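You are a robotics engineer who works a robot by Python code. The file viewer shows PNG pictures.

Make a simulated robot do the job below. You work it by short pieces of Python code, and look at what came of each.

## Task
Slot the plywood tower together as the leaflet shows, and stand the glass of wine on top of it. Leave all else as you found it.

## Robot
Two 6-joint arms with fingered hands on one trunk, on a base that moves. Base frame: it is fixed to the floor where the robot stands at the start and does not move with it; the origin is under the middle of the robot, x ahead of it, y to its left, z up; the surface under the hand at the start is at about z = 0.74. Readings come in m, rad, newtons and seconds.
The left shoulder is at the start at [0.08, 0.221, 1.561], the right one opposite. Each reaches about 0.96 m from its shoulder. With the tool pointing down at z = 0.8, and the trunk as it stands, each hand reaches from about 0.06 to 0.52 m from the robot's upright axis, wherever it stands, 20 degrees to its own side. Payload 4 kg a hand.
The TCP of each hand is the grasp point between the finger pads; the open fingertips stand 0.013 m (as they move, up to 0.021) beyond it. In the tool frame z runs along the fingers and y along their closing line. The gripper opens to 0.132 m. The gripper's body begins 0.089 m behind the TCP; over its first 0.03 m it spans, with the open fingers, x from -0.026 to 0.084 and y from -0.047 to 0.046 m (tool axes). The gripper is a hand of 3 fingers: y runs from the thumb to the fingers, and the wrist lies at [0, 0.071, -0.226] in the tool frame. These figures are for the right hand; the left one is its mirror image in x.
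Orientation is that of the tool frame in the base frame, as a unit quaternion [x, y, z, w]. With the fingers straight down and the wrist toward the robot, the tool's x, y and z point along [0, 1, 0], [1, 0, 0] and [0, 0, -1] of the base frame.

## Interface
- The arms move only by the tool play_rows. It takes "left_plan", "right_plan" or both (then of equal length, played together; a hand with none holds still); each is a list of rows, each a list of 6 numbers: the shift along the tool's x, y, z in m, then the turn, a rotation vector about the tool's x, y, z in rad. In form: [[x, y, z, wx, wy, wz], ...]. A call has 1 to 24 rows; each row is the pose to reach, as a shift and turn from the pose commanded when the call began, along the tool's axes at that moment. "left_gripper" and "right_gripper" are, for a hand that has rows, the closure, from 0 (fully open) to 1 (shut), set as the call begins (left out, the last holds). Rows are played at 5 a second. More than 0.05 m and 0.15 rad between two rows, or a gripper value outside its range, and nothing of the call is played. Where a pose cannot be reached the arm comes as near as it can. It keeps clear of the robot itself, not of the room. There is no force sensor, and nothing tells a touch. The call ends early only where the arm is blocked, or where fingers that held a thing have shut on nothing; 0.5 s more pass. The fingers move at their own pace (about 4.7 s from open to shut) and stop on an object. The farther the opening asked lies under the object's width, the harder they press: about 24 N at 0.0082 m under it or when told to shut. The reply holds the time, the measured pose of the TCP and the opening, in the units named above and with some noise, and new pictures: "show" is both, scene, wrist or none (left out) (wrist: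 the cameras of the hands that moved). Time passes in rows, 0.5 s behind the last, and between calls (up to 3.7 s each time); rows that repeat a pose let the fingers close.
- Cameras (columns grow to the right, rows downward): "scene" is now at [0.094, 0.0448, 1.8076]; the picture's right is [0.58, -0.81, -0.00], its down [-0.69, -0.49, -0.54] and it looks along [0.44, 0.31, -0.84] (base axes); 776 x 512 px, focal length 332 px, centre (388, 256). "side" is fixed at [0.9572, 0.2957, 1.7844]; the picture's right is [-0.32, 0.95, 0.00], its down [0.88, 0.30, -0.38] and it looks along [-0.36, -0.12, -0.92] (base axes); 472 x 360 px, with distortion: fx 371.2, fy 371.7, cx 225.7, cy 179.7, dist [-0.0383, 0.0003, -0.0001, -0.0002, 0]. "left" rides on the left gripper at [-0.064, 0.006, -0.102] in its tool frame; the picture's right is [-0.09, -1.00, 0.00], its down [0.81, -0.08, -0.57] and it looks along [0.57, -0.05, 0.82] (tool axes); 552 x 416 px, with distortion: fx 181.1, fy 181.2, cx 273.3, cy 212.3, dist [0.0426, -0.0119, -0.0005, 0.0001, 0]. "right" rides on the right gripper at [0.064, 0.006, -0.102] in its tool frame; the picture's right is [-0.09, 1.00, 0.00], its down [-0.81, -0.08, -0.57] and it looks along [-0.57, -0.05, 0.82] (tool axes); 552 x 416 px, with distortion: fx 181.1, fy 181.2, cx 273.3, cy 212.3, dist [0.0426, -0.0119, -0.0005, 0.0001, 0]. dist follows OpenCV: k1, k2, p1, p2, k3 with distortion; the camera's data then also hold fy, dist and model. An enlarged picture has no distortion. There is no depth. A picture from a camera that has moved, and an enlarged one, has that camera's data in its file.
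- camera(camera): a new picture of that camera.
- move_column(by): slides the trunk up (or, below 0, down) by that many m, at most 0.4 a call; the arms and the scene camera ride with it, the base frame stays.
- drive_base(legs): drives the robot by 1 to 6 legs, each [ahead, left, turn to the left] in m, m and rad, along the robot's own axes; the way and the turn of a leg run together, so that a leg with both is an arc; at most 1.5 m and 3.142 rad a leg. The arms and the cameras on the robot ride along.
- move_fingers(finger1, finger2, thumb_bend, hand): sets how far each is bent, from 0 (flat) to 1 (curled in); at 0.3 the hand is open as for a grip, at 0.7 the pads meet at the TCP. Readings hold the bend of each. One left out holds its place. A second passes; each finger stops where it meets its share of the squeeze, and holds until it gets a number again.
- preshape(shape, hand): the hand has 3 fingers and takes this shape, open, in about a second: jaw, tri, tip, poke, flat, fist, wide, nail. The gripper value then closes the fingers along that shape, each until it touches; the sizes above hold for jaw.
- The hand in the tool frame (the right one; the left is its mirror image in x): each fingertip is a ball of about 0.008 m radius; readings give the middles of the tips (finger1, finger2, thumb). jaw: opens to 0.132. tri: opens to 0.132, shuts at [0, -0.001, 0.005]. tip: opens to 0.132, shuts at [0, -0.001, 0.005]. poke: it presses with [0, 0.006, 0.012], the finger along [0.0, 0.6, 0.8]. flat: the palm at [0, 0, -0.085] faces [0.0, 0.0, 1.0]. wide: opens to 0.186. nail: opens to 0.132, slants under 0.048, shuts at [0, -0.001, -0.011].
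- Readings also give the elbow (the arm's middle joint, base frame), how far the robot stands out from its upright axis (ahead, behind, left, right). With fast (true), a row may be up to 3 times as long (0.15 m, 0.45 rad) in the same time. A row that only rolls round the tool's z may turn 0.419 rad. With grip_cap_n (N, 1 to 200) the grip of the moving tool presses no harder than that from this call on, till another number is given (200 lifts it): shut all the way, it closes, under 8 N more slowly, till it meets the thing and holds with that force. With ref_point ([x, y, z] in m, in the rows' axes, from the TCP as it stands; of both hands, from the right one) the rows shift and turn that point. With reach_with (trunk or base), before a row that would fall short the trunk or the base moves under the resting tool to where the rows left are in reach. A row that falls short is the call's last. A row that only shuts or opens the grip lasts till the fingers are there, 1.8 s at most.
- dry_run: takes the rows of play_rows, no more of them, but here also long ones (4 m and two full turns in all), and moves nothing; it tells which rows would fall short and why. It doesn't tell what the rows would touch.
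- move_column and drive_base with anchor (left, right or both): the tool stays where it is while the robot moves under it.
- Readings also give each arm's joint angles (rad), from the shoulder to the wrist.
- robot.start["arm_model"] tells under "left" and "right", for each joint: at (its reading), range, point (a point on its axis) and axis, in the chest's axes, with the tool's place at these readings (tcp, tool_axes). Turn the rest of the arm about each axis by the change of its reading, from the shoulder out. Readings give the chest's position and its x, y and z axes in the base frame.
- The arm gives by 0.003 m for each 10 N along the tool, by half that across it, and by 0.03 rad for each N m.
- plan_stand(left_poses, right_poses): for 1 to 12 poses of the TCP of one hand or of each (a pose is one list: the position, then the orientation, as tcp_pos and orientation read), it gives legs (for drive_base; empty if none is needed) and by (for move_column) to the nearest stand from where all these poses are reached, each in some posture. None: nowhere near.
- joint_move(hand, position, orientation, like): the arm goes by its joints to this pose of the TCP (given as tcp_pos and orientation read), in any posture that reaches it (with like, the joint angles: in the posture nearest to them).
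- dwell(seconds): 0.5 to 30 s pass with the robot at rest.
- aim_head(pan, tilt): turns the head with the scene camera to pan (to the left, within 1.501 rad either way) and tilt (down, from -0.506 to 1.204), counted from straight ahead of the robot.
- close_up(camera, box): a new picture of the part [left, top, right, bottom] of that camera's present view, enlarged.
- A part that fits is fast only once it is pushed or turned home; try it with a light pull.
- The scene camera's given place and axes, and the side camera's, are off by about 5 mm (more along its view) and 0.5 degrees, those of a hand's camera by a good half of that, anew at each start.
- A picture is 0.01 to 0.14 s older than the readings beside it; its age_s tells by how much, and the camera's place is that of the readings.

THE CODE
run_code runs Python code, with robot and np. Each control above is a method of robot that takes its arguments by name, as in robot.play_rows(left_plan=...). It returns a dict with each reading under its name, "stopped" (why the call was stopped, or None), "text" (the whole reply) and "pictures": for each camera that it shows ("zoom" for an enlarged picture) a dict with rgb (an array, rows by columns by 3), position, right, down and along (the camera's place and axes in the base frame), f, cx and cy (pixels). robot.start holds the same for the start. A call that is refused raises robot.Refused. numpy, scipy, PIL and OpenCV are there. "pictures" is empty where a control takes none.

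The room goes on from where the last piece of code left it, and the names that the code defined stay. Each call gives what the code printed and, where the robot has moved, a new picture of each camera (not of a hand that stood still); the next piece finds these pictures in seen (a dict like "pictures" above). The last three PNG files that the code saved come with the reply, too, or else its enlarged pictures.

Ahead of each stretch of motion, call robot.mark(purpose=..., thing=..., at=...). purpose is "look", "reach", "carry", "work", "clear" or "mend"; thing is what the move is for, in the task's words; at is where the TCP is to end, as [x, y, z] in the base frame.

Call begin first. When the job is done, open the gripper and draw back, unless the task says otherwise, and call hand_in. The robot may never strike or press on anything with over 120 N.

Request:
begin()

```text
The code runs in /workdir/runs/start0.
t: 0.0
left_tcp_pos: [0.4417, 0.5941, 0.9711]
left_orientation: [0.708, 0.706, 0.0, 0.0]
left_finger_gap: 0.1319
left_shape: jaw
left_bend: [0.3, 0.3, 0.3]
left_fingertips: [[-0.0121, 0.0745, 0.0052], [0.0116, 0.0745, 0.005], [-0.001, -0.0758, 0.0045]]
left_joint angles: [0.712, 0.552, 0.0, 0.951, -0.483, -2.016, -0.81]
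left_elbow: [0.2516, 0.3705, 1.2589]
right_tcp_pos: [0.568, 0.0198, 0.9734]
right_orientation: [0.708, 0.706, -0.002, 0.0]
right_finger_gap: 0.132
right_shape: jaw
right_bend: [0.3, 0.3, 0.3]
right_fingertips: [[0.0115, 0.074, 0.0057], [-0.012, 0.0743, 0.0053], [-0.0005, -0.0747, 0.0045]]
right_joint angles: [-0.405, 0.714, 0.0, 0.667, 0.284, -2.021, 0.443]
right_elbow: [0.3295, -0.1104, 1.3009]
trunk travel left (down, up): [-0.813, 0.027]
robot x, y, heading: [0.0013, -0.0001, -0.0]
stands out: [0.703, 0.29, 0.65, 0.312]
chest position: [0.0038, 0.0018, 1.5603]
chest axes: [[1.0, 0.0, -0.003], [0.0, 1.0, -0.0017], [0.003, 0.0017, 1.0]]
head pan, tilt: [0.618, 0.995]
at 0 s; pictures: scene, right, left, side
```

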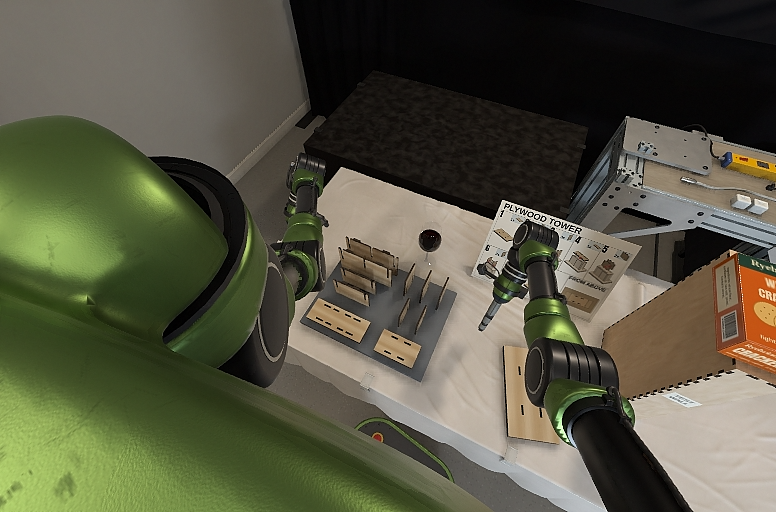

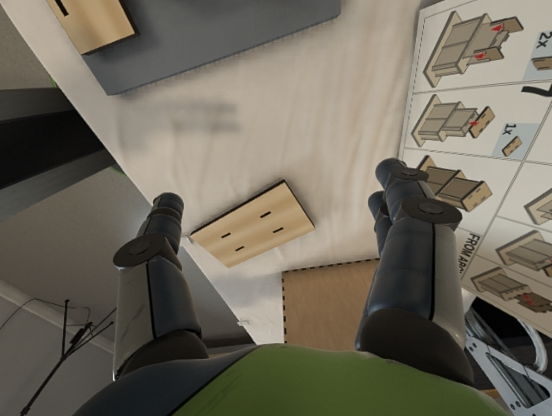

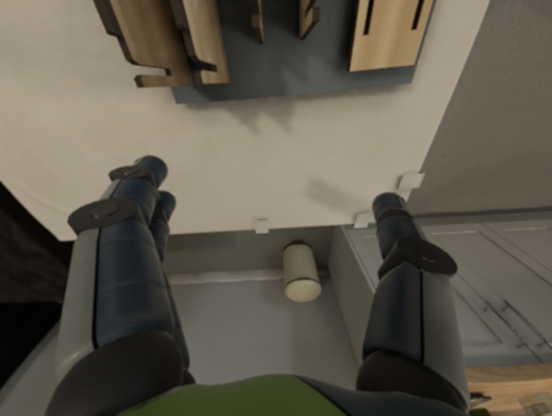

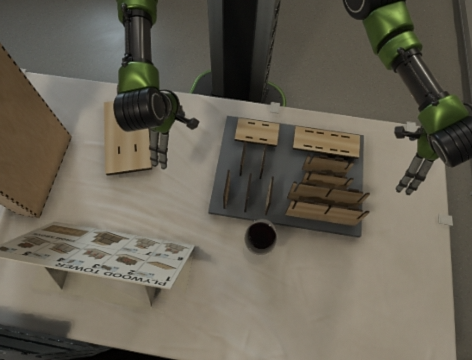

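```python
from PIL import Image
import cv2
print(robot.start.keys())
def sv(p,name,scale=1):
    im=Image.fromarray(p['rgb'] if isinstance(p,dict) else p)
    if scale!=1: im=im.resize((int(im.width*scale),int(im.height*scale)),Image.LANCZOS)
    im.save(name)
r=robot.close_up(camera='scene',box=[465,190,650,325]); print(r.keys(), r['pictures'].keys()); z=r['pictures']['zoom']; print({k:v for k,v in z.items() if k!='rgb'}, z['rgb'].shape); sv(z,'a.png')
r=robot.close_up(camera='scene',box=[290,220,470,390]); sv(r['pictures']['zoom'],'b.png')
r=robot.close_up(camera='side',box=[195,100,385,260]); sv(r['pictures']['zoom'],'c.png')
print(robot.start['arm_model'])
```

```text
dict_keys(['stopped', 'text', 't', 'left_tcp_pos', 'left_orientation', 'left_finger_gap', 'left_shape', 'left_bend', 'left_fingertips', 'left_joint angles', 'left_elbow', 'right_tcp_pos', 'right_orientation', 'right_finger_gap', 'right_shape', 'right_bend', 'right_fingertips', 'right_joint angles', 'right_elbow', 'trunk travel left (down, up)', 'robot x, y, heading', 'stands out', 'chest position', 'chest axes', 'head pan, tilt', 'pictures', 'arm_model'])
dict_keys(['stopped', 'text', '3.79 times; it has an f, cx and cy of its own', 'pictures']) dict_keys(['zoom'])
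{'position': array([0.094 , 0.0448, 1.8076]), 'right': array([ 5.800e-01, -8.146e-01, -4.000e-04]), 'down': array([-0.6851, -0.4875, -0.5412]), 'along': array([ 0.4407,  0.3142, -0.8409]), 'f': 1258.8, 'cx': -254.8, 'cy': 250.3, 'age_s': 0.022} (512, 776, 3)
{'left': {'at': [0.71262, 0.55135, 0.0, 0.9519, -0.48433, -2.0162, -0.80896], 'range': [[-1.8675, 1.8675], [-1.15192, 2.16421], [0.0, 0.0], [0.03491, 2.56563], [-2.86234, 2.86234], [-2.00713, 2.00713], [-3.00197, 3.00197]], 'point': [[0.075, 0.218, 0.1043], [0.0753, 0.2182, 0.0007], [0.1202, 0.2569, -0.0949], [0.2493, 0.3683, -0.298], [0.3301, 0.4381, -0.3429], [0.5057, 0.5899, -0.3578], [0.461, 0.5901, -0.4117]], 'axis': [[-0.003, -0.0017, 1.0], [0.6539, -0.7566, 0.0007], [0.0, 0.0, 0.0], [0.6539, -0.7566, 0.0007], [-0.7551, -0.6525, 0.064], [0.5564, -0.6893, -0.464], [0.6383, -0.0029, 0.7698]], 'slides': [False, False, False, False, False, False, False], 'tcp': [0.4363, 0.5906, -0.5838], 'tool_axes': [[0.0009, 1.0, 0.003], [1.0, -0.001, 0.0058], [0.0058, 0.003, -1.0]]}, 'right': {'at': [-0.40492, 0.71454, 0.0, 0.66689, 0.28466, -2.02039, 0.44384], 'range': [[-1.8675, 1.8675], [-1.15192, 2.16421], [0.0, 0.0], [0.03491, 2.56563], [-2.86234, 2.86234], [-2.00713, 2.00713], [-3.00197, 3.00197]], 'point': [[0.075, -0.2236, 0.1036], [0.0753, -0.2235, 0.0], [0.1433, -0.1943, -0.0847], [0.3283, -0.1149, -0.2574], [0.4207, -0.0753, -0.315], [0.6308, 0.0147, -0.3579], [0.5861, 0.0148, -0.4118]], 'axis': [[0.003, 0.0017, -1.0], [0.3939, -0.9192, -0.0004], [0.0, 0.0, 0.0], [0.3939, -0.9192, -0.0004], [0.9033, 0.3872, -0.1847], [0.3303, -0.9025, -0.2764], [-0.6391, 0.0016, -0.7692]], 'slides': [False, False, False, False, False, False, False], 'tcp': [0.5612, 0.0152, -0.5839], 'tool_axes': [[0.0, 1.0, 0.0021], [1.0, 0.0, 0.0049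], [0.0049, 0.0021, -1.0]]}}
at 0 s; pictures: a.png, b.png, c.png
```

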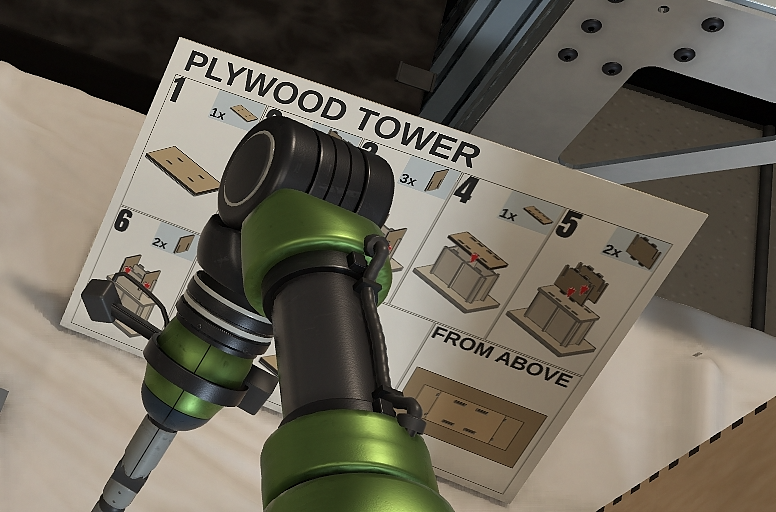

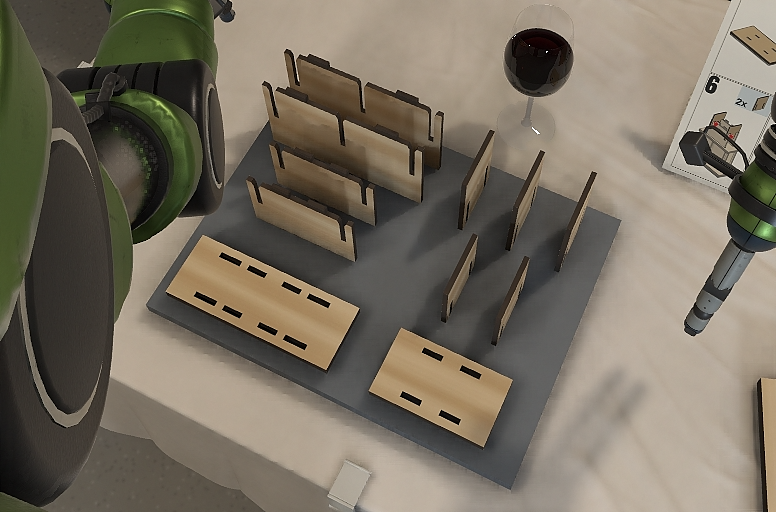

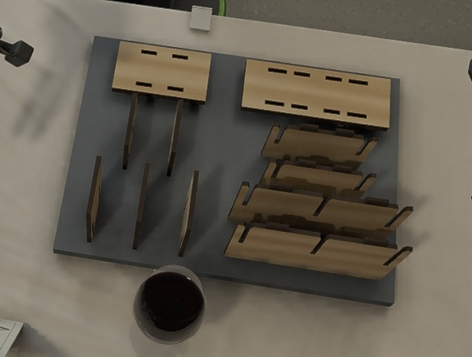

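```python
def cu(cam,box,name=None,scale=1,rot=0):
    z=robot.close_up(camera=cam,box=box)['pictures']['zoom']
    if name:
        sv(np.ascontiguousarray(np.rot90(z['rgb'],rot)),name,scale)
    return z
z=cu('side',[90,220,200,300],'a.png',2,2)
z=cu('side',[0,205,110,285],'b.png',2,2)
z=cu('right',[380,0,552,200],'c.png',2,1)
```

```text
at 0 s; pictures: a.png, b.png, c.png
```

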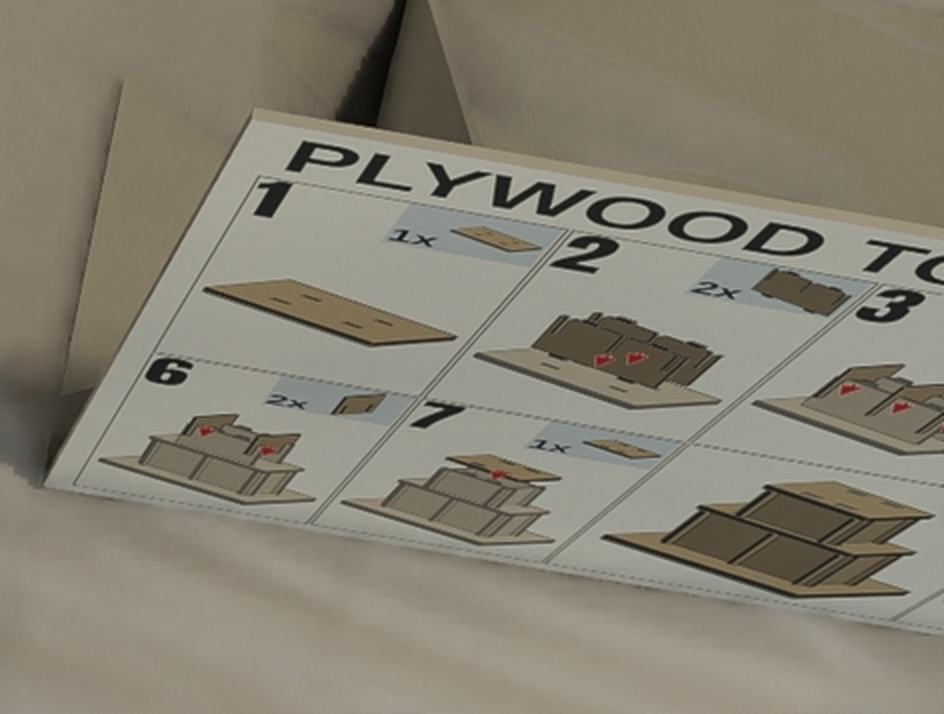

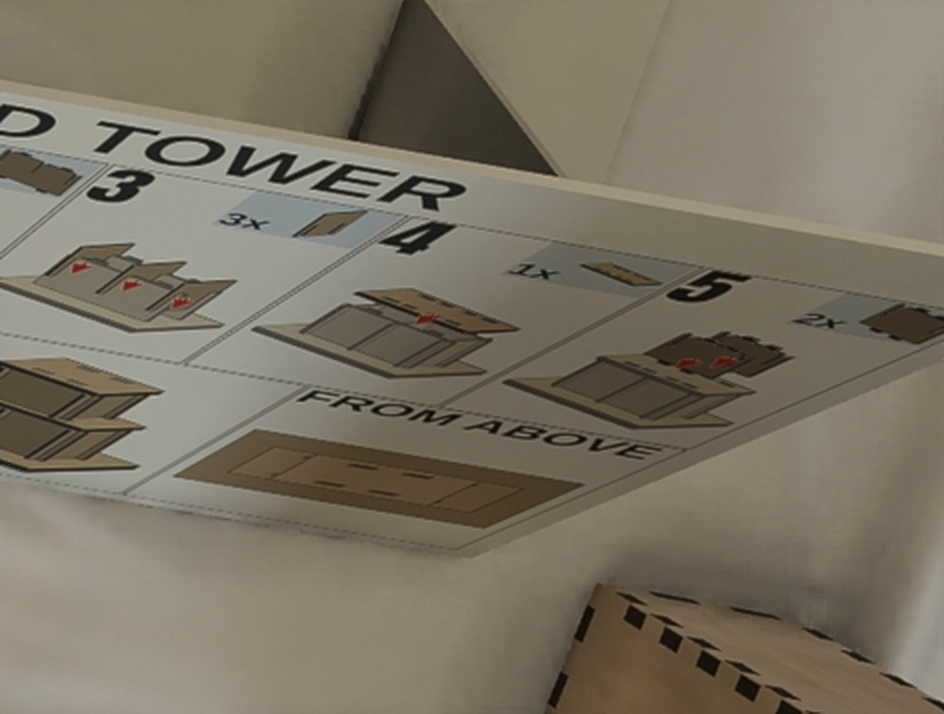

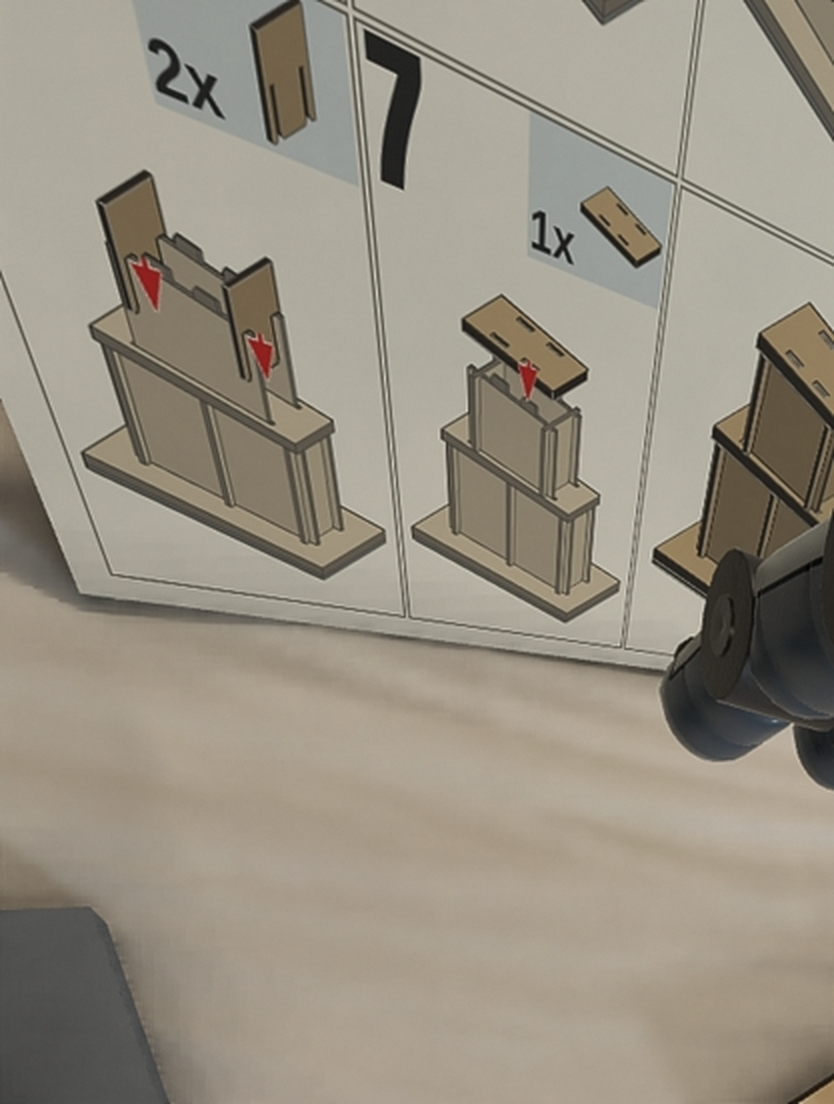

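```python
Z={}
Z['s_walls']=cu('scene',[320,228,420,312],'a.png',2)
Z['s_cross']=cu('scene',[375,255,475,340],'b.png',2)
Z['d_walls']=cu('side',[280,150,380,230],'c.png',3)
```

```text
at 0 s; pictures: a.png, b.png, c.png
```

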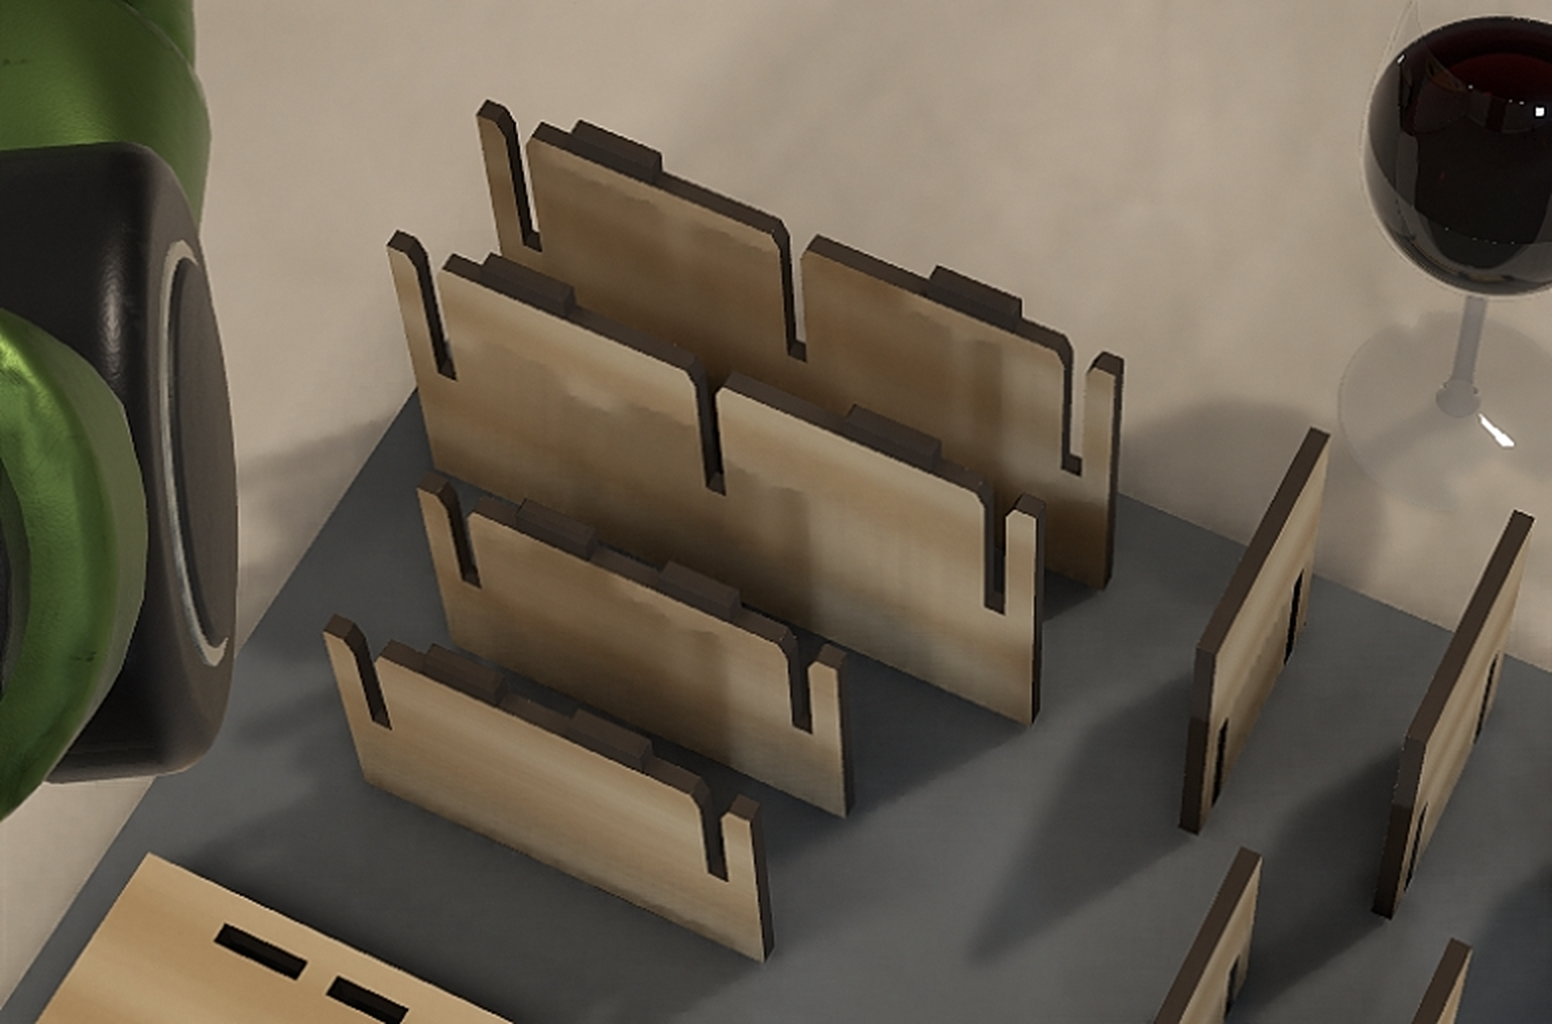

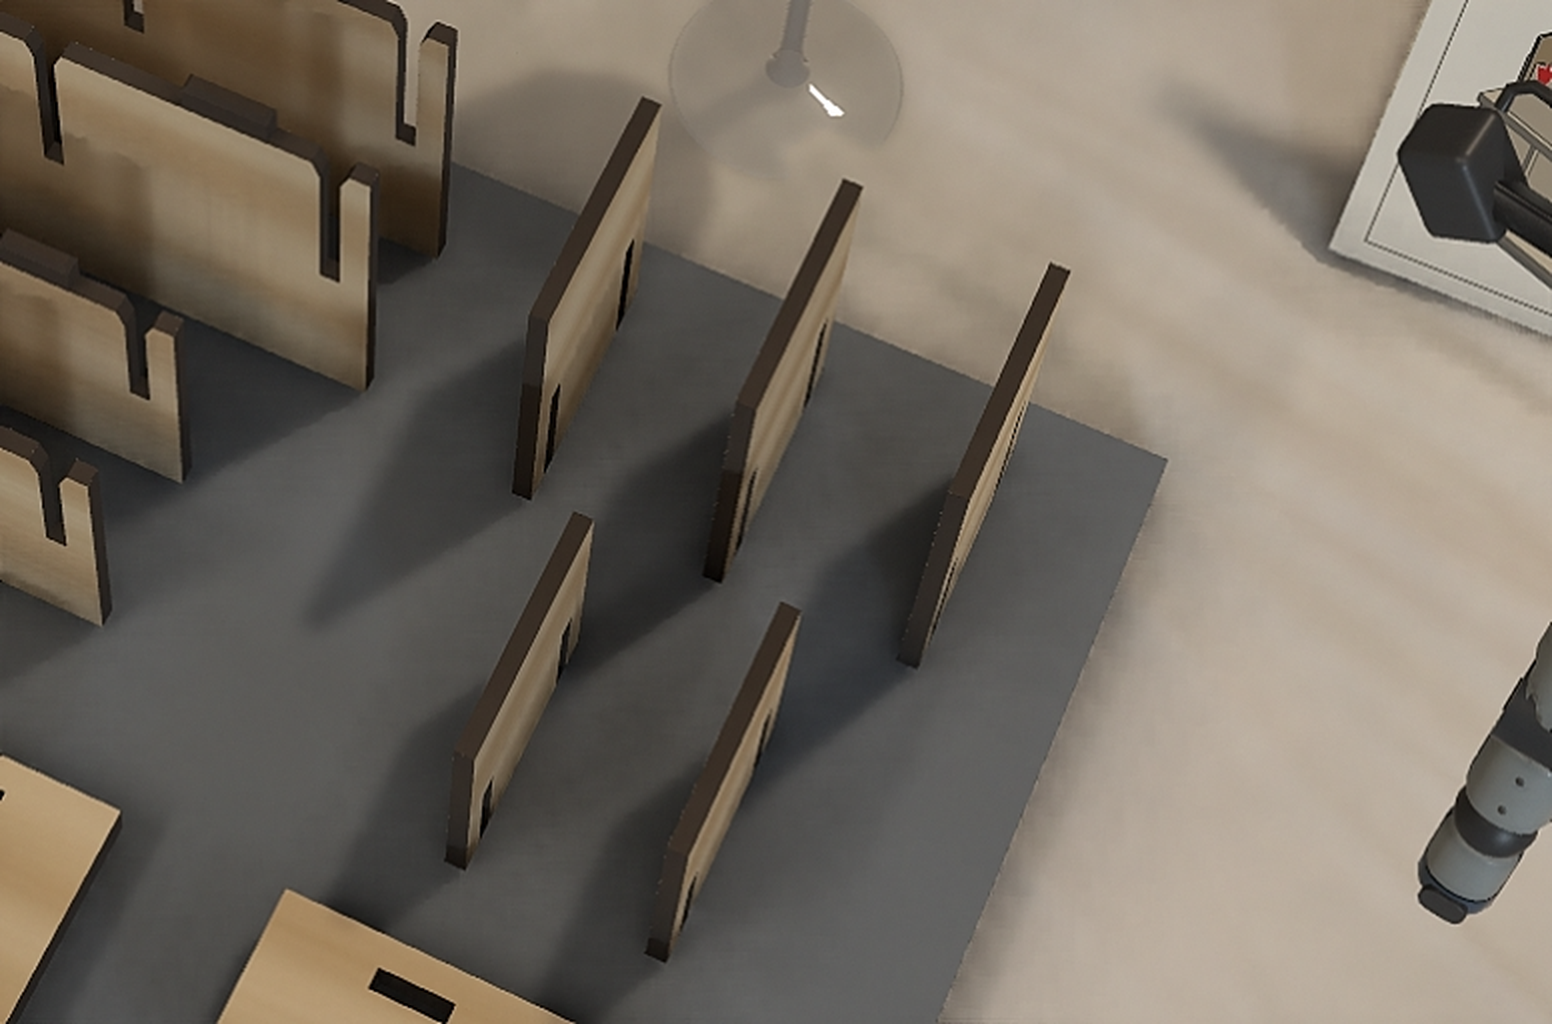

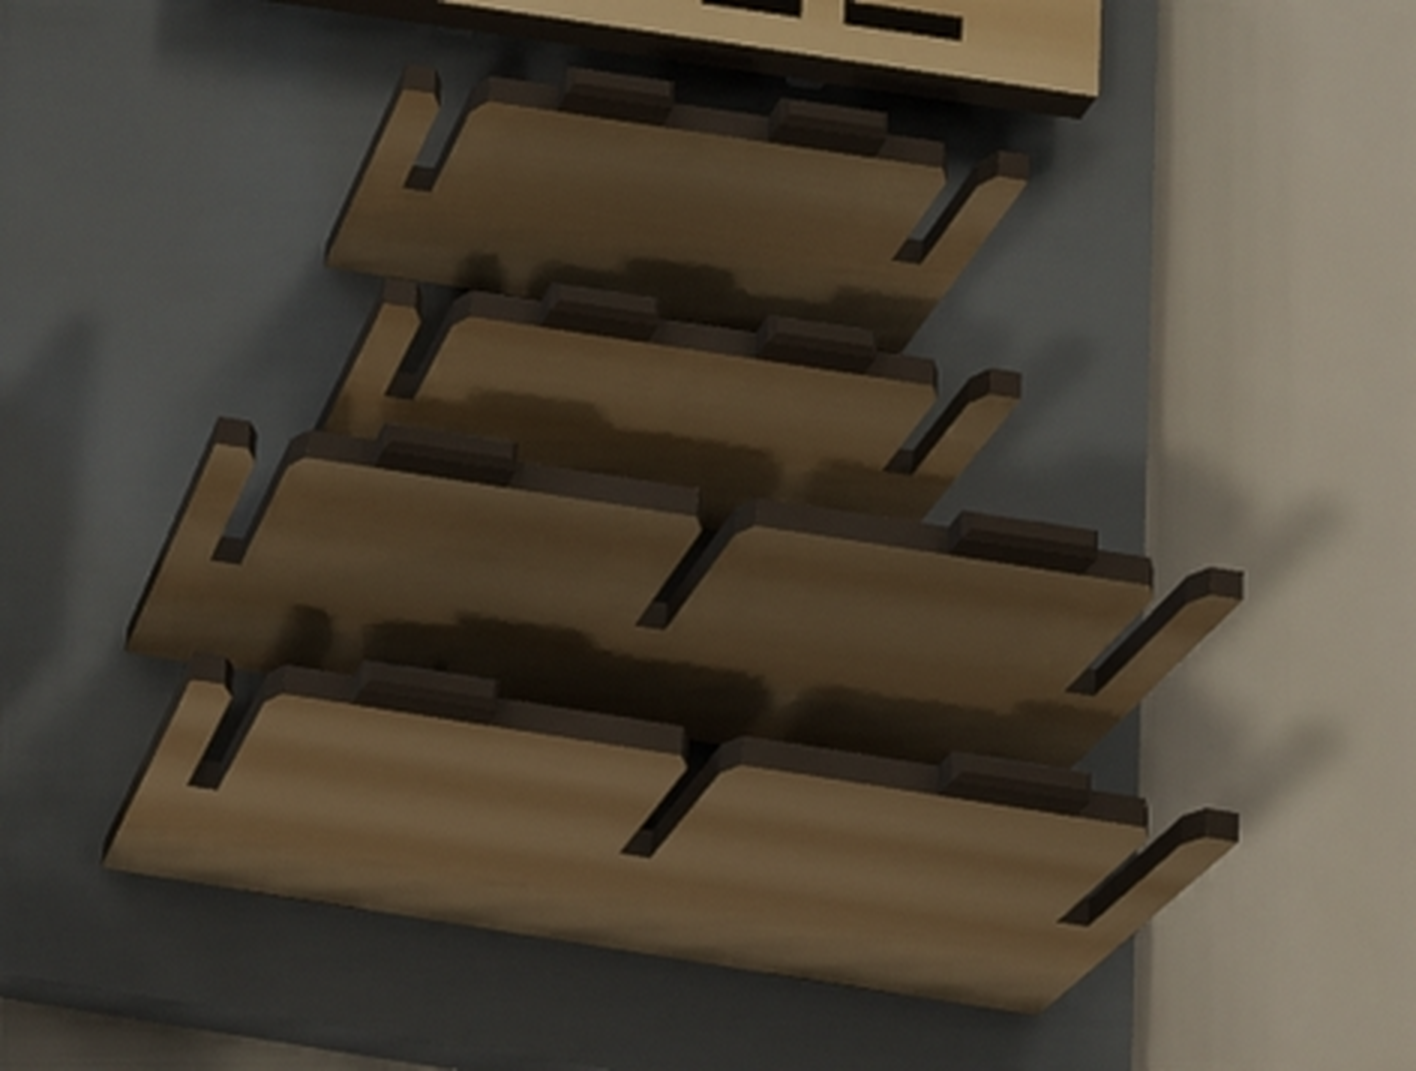

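```python
Z['s_decks']=cu('scene',[298,292,428,385],'a.png',2)
Z['d_decks']=cu('side',[218,108,372,180],'b.png',3)
Z['d_base']=cu('side',[85,95,185,185],'c.png',3)
for k,z in Z.items(): print(k,z['f'],z['cx'],z['cy'],z['position'],z['right'],z['down'],z['along'])
```

```text
s_walls 2023.1 497.7 170.7 [0.094  0.0448 1.8076] [ 5.800e-01 -8.146e-01 -4.000e-04] [-0.6851 -0.4875 -0.5412] [ 0.4407  0.3142 -0.8409]
s_cross 1999.3 165.1 6.0 [0.094  0.0448 1.8076] [ 5.800e-01 -8.146e-01 -4.000e-04] [-0.6851 -0.4875 -0.5412] [ 0.4407  0.3142 -0.8409]
d_walls 1648.9 -230.2 132.4 [0.9572 0.2957 1.7844] [-0.3202  0.9473  0.    ] [ 0.875   0.2958 -0.3833] [-0.3631 -0.1227 -0.9236]
s_decks 1827.3 525.6 -198.2 [0.094  0.0448 1.8076] [ 5.800e-01 -8.146e-01 -4.000e-04] [-0.6851 -0.4875 -0.5412] [ 0.4407  0.3142 -0.8409]
d_decks 1129.5 23.3 287.6 [0.9572 0.2957 1.7844] [-0.3202  0.9473  0.    ] [ 0.875   0.2958 -0.3833] [-0.3631 -0.1227 -0.9236]
d_base 1464.6 595.8 336.0 [0.9572 0.2957 1.7844] [-0.3202  0.9473  0.    ] [ 0.875   0.2958 -0.3833] [-0.3631 -0.1227 -0.9236]
at 0 s; pictures: a.png, b.png, c.png
```

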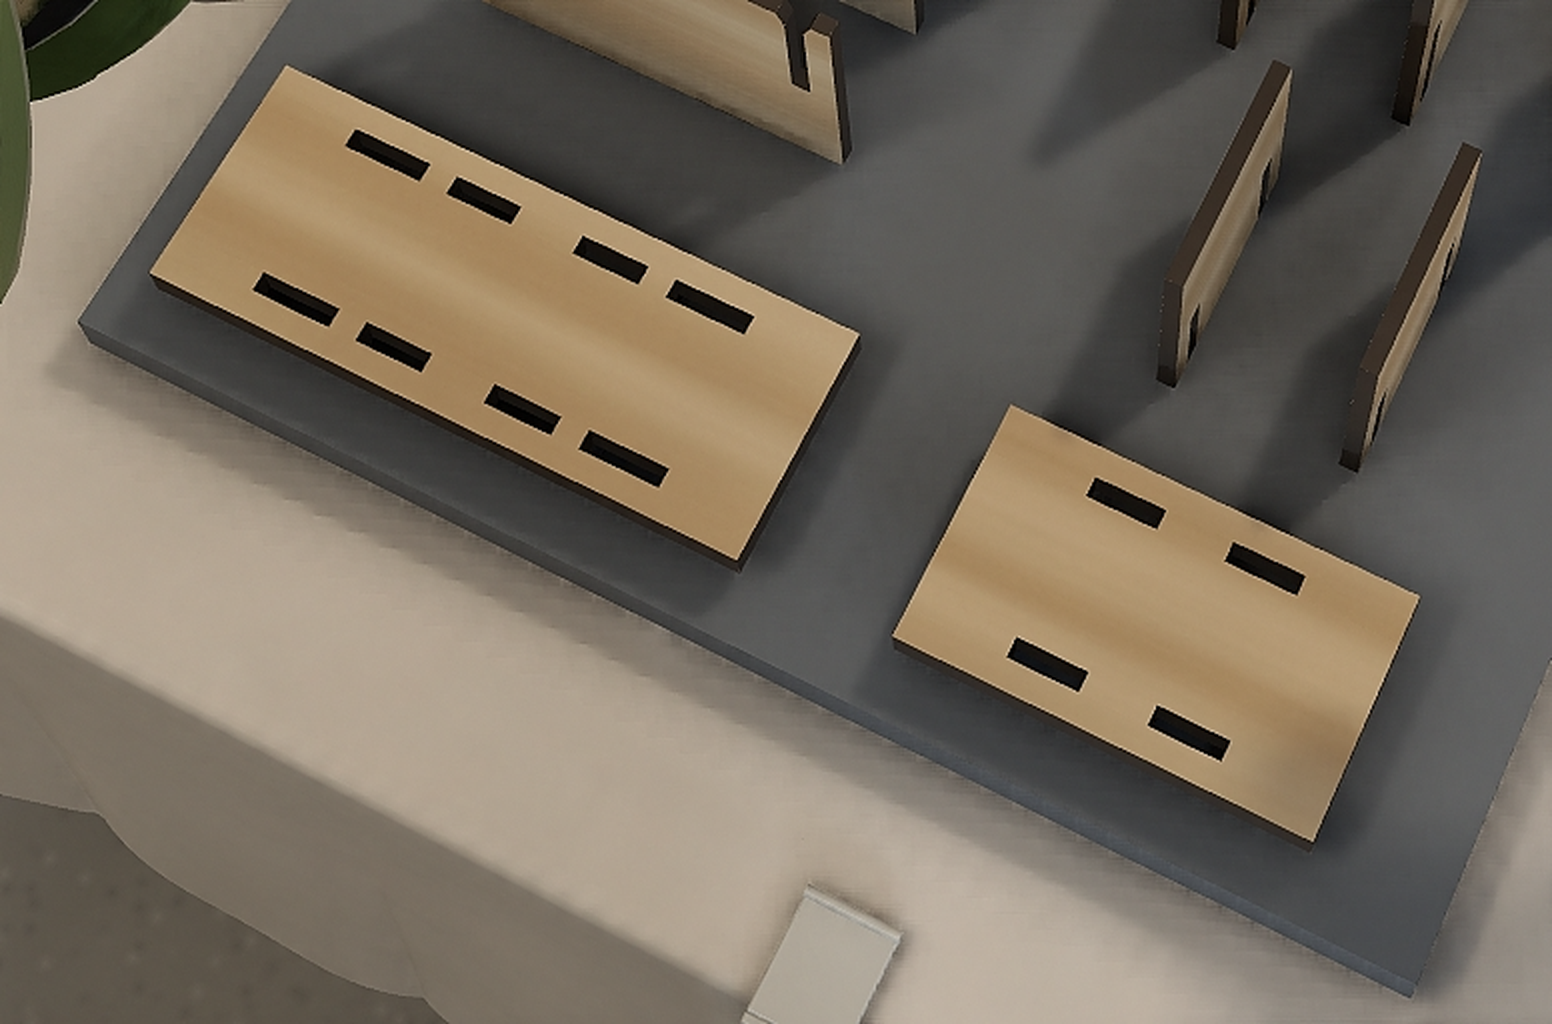

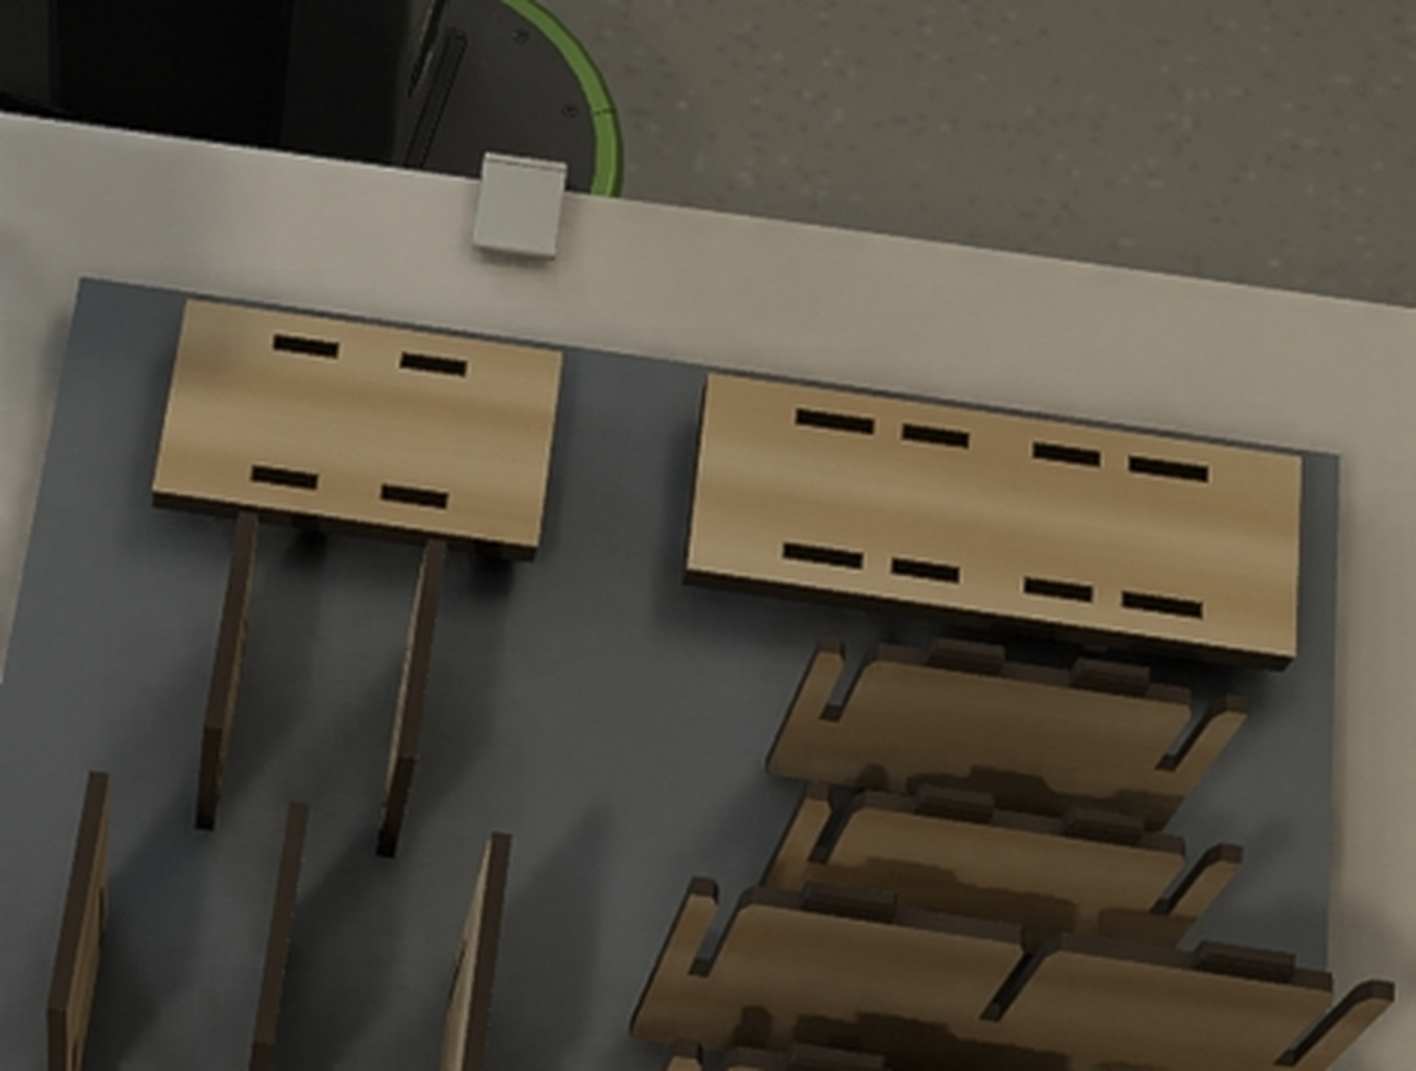

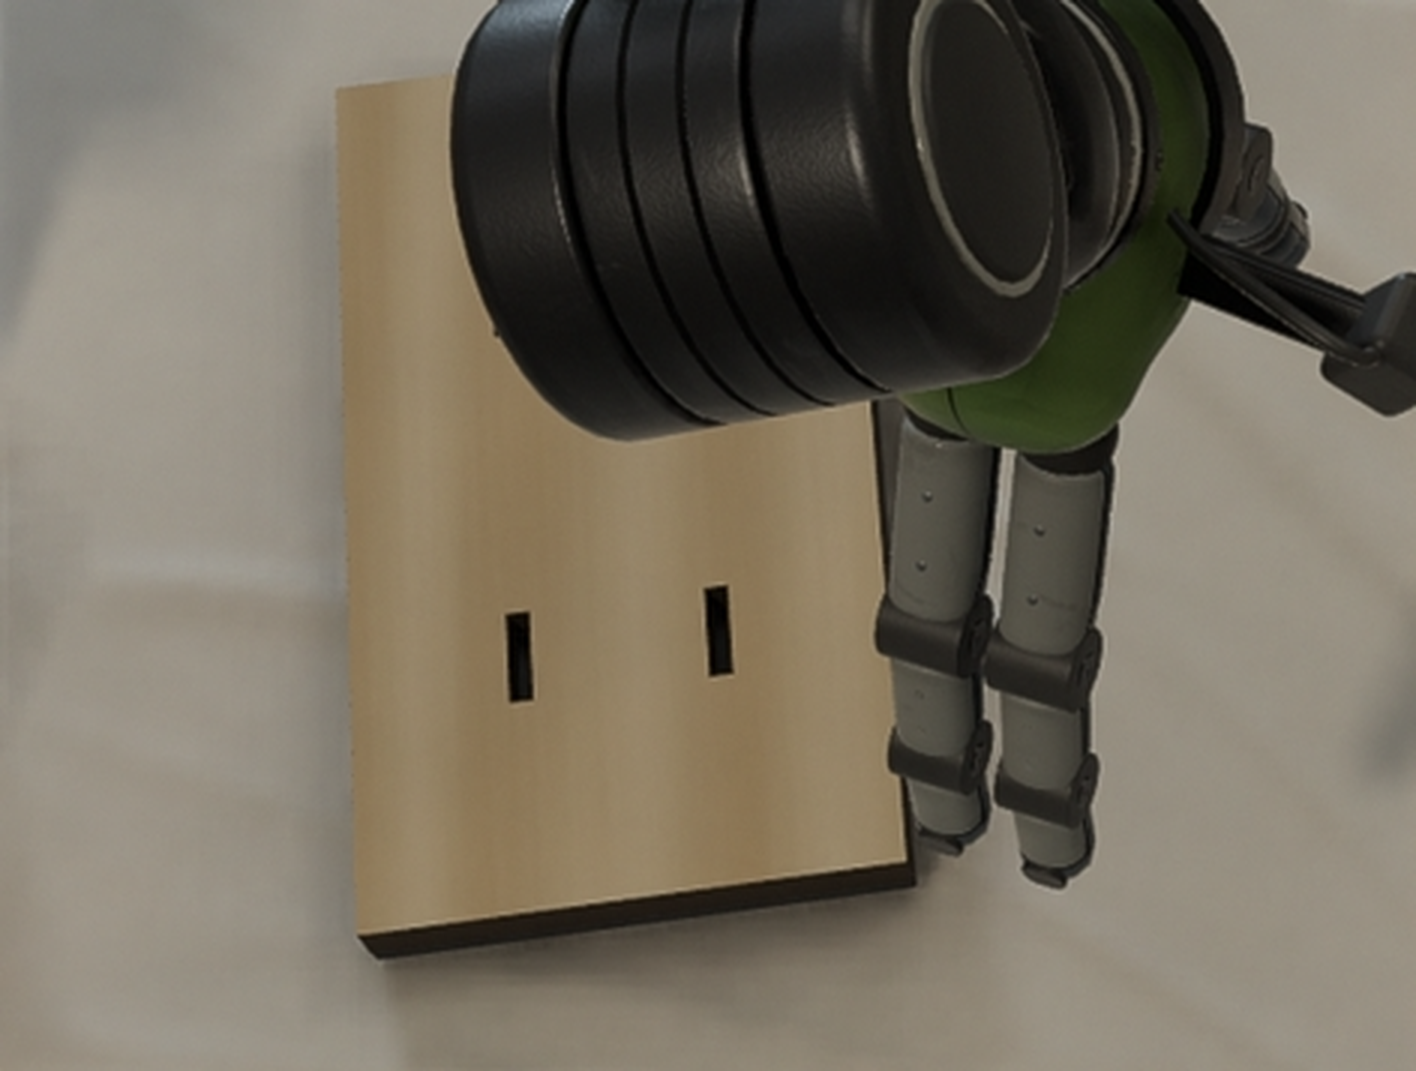

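```python
Z['r_base']=cu('right',[175,165,330,280],'a.png',2.5)
Z['l_tray']=cu('left',[90,0,450,130],'b.png',2.5)
Z['s_base']=cu('scene',[470,335,610,455],'c.png',2)
```

```text
at 0 s; pictures: a.png, b.png, c.png
```

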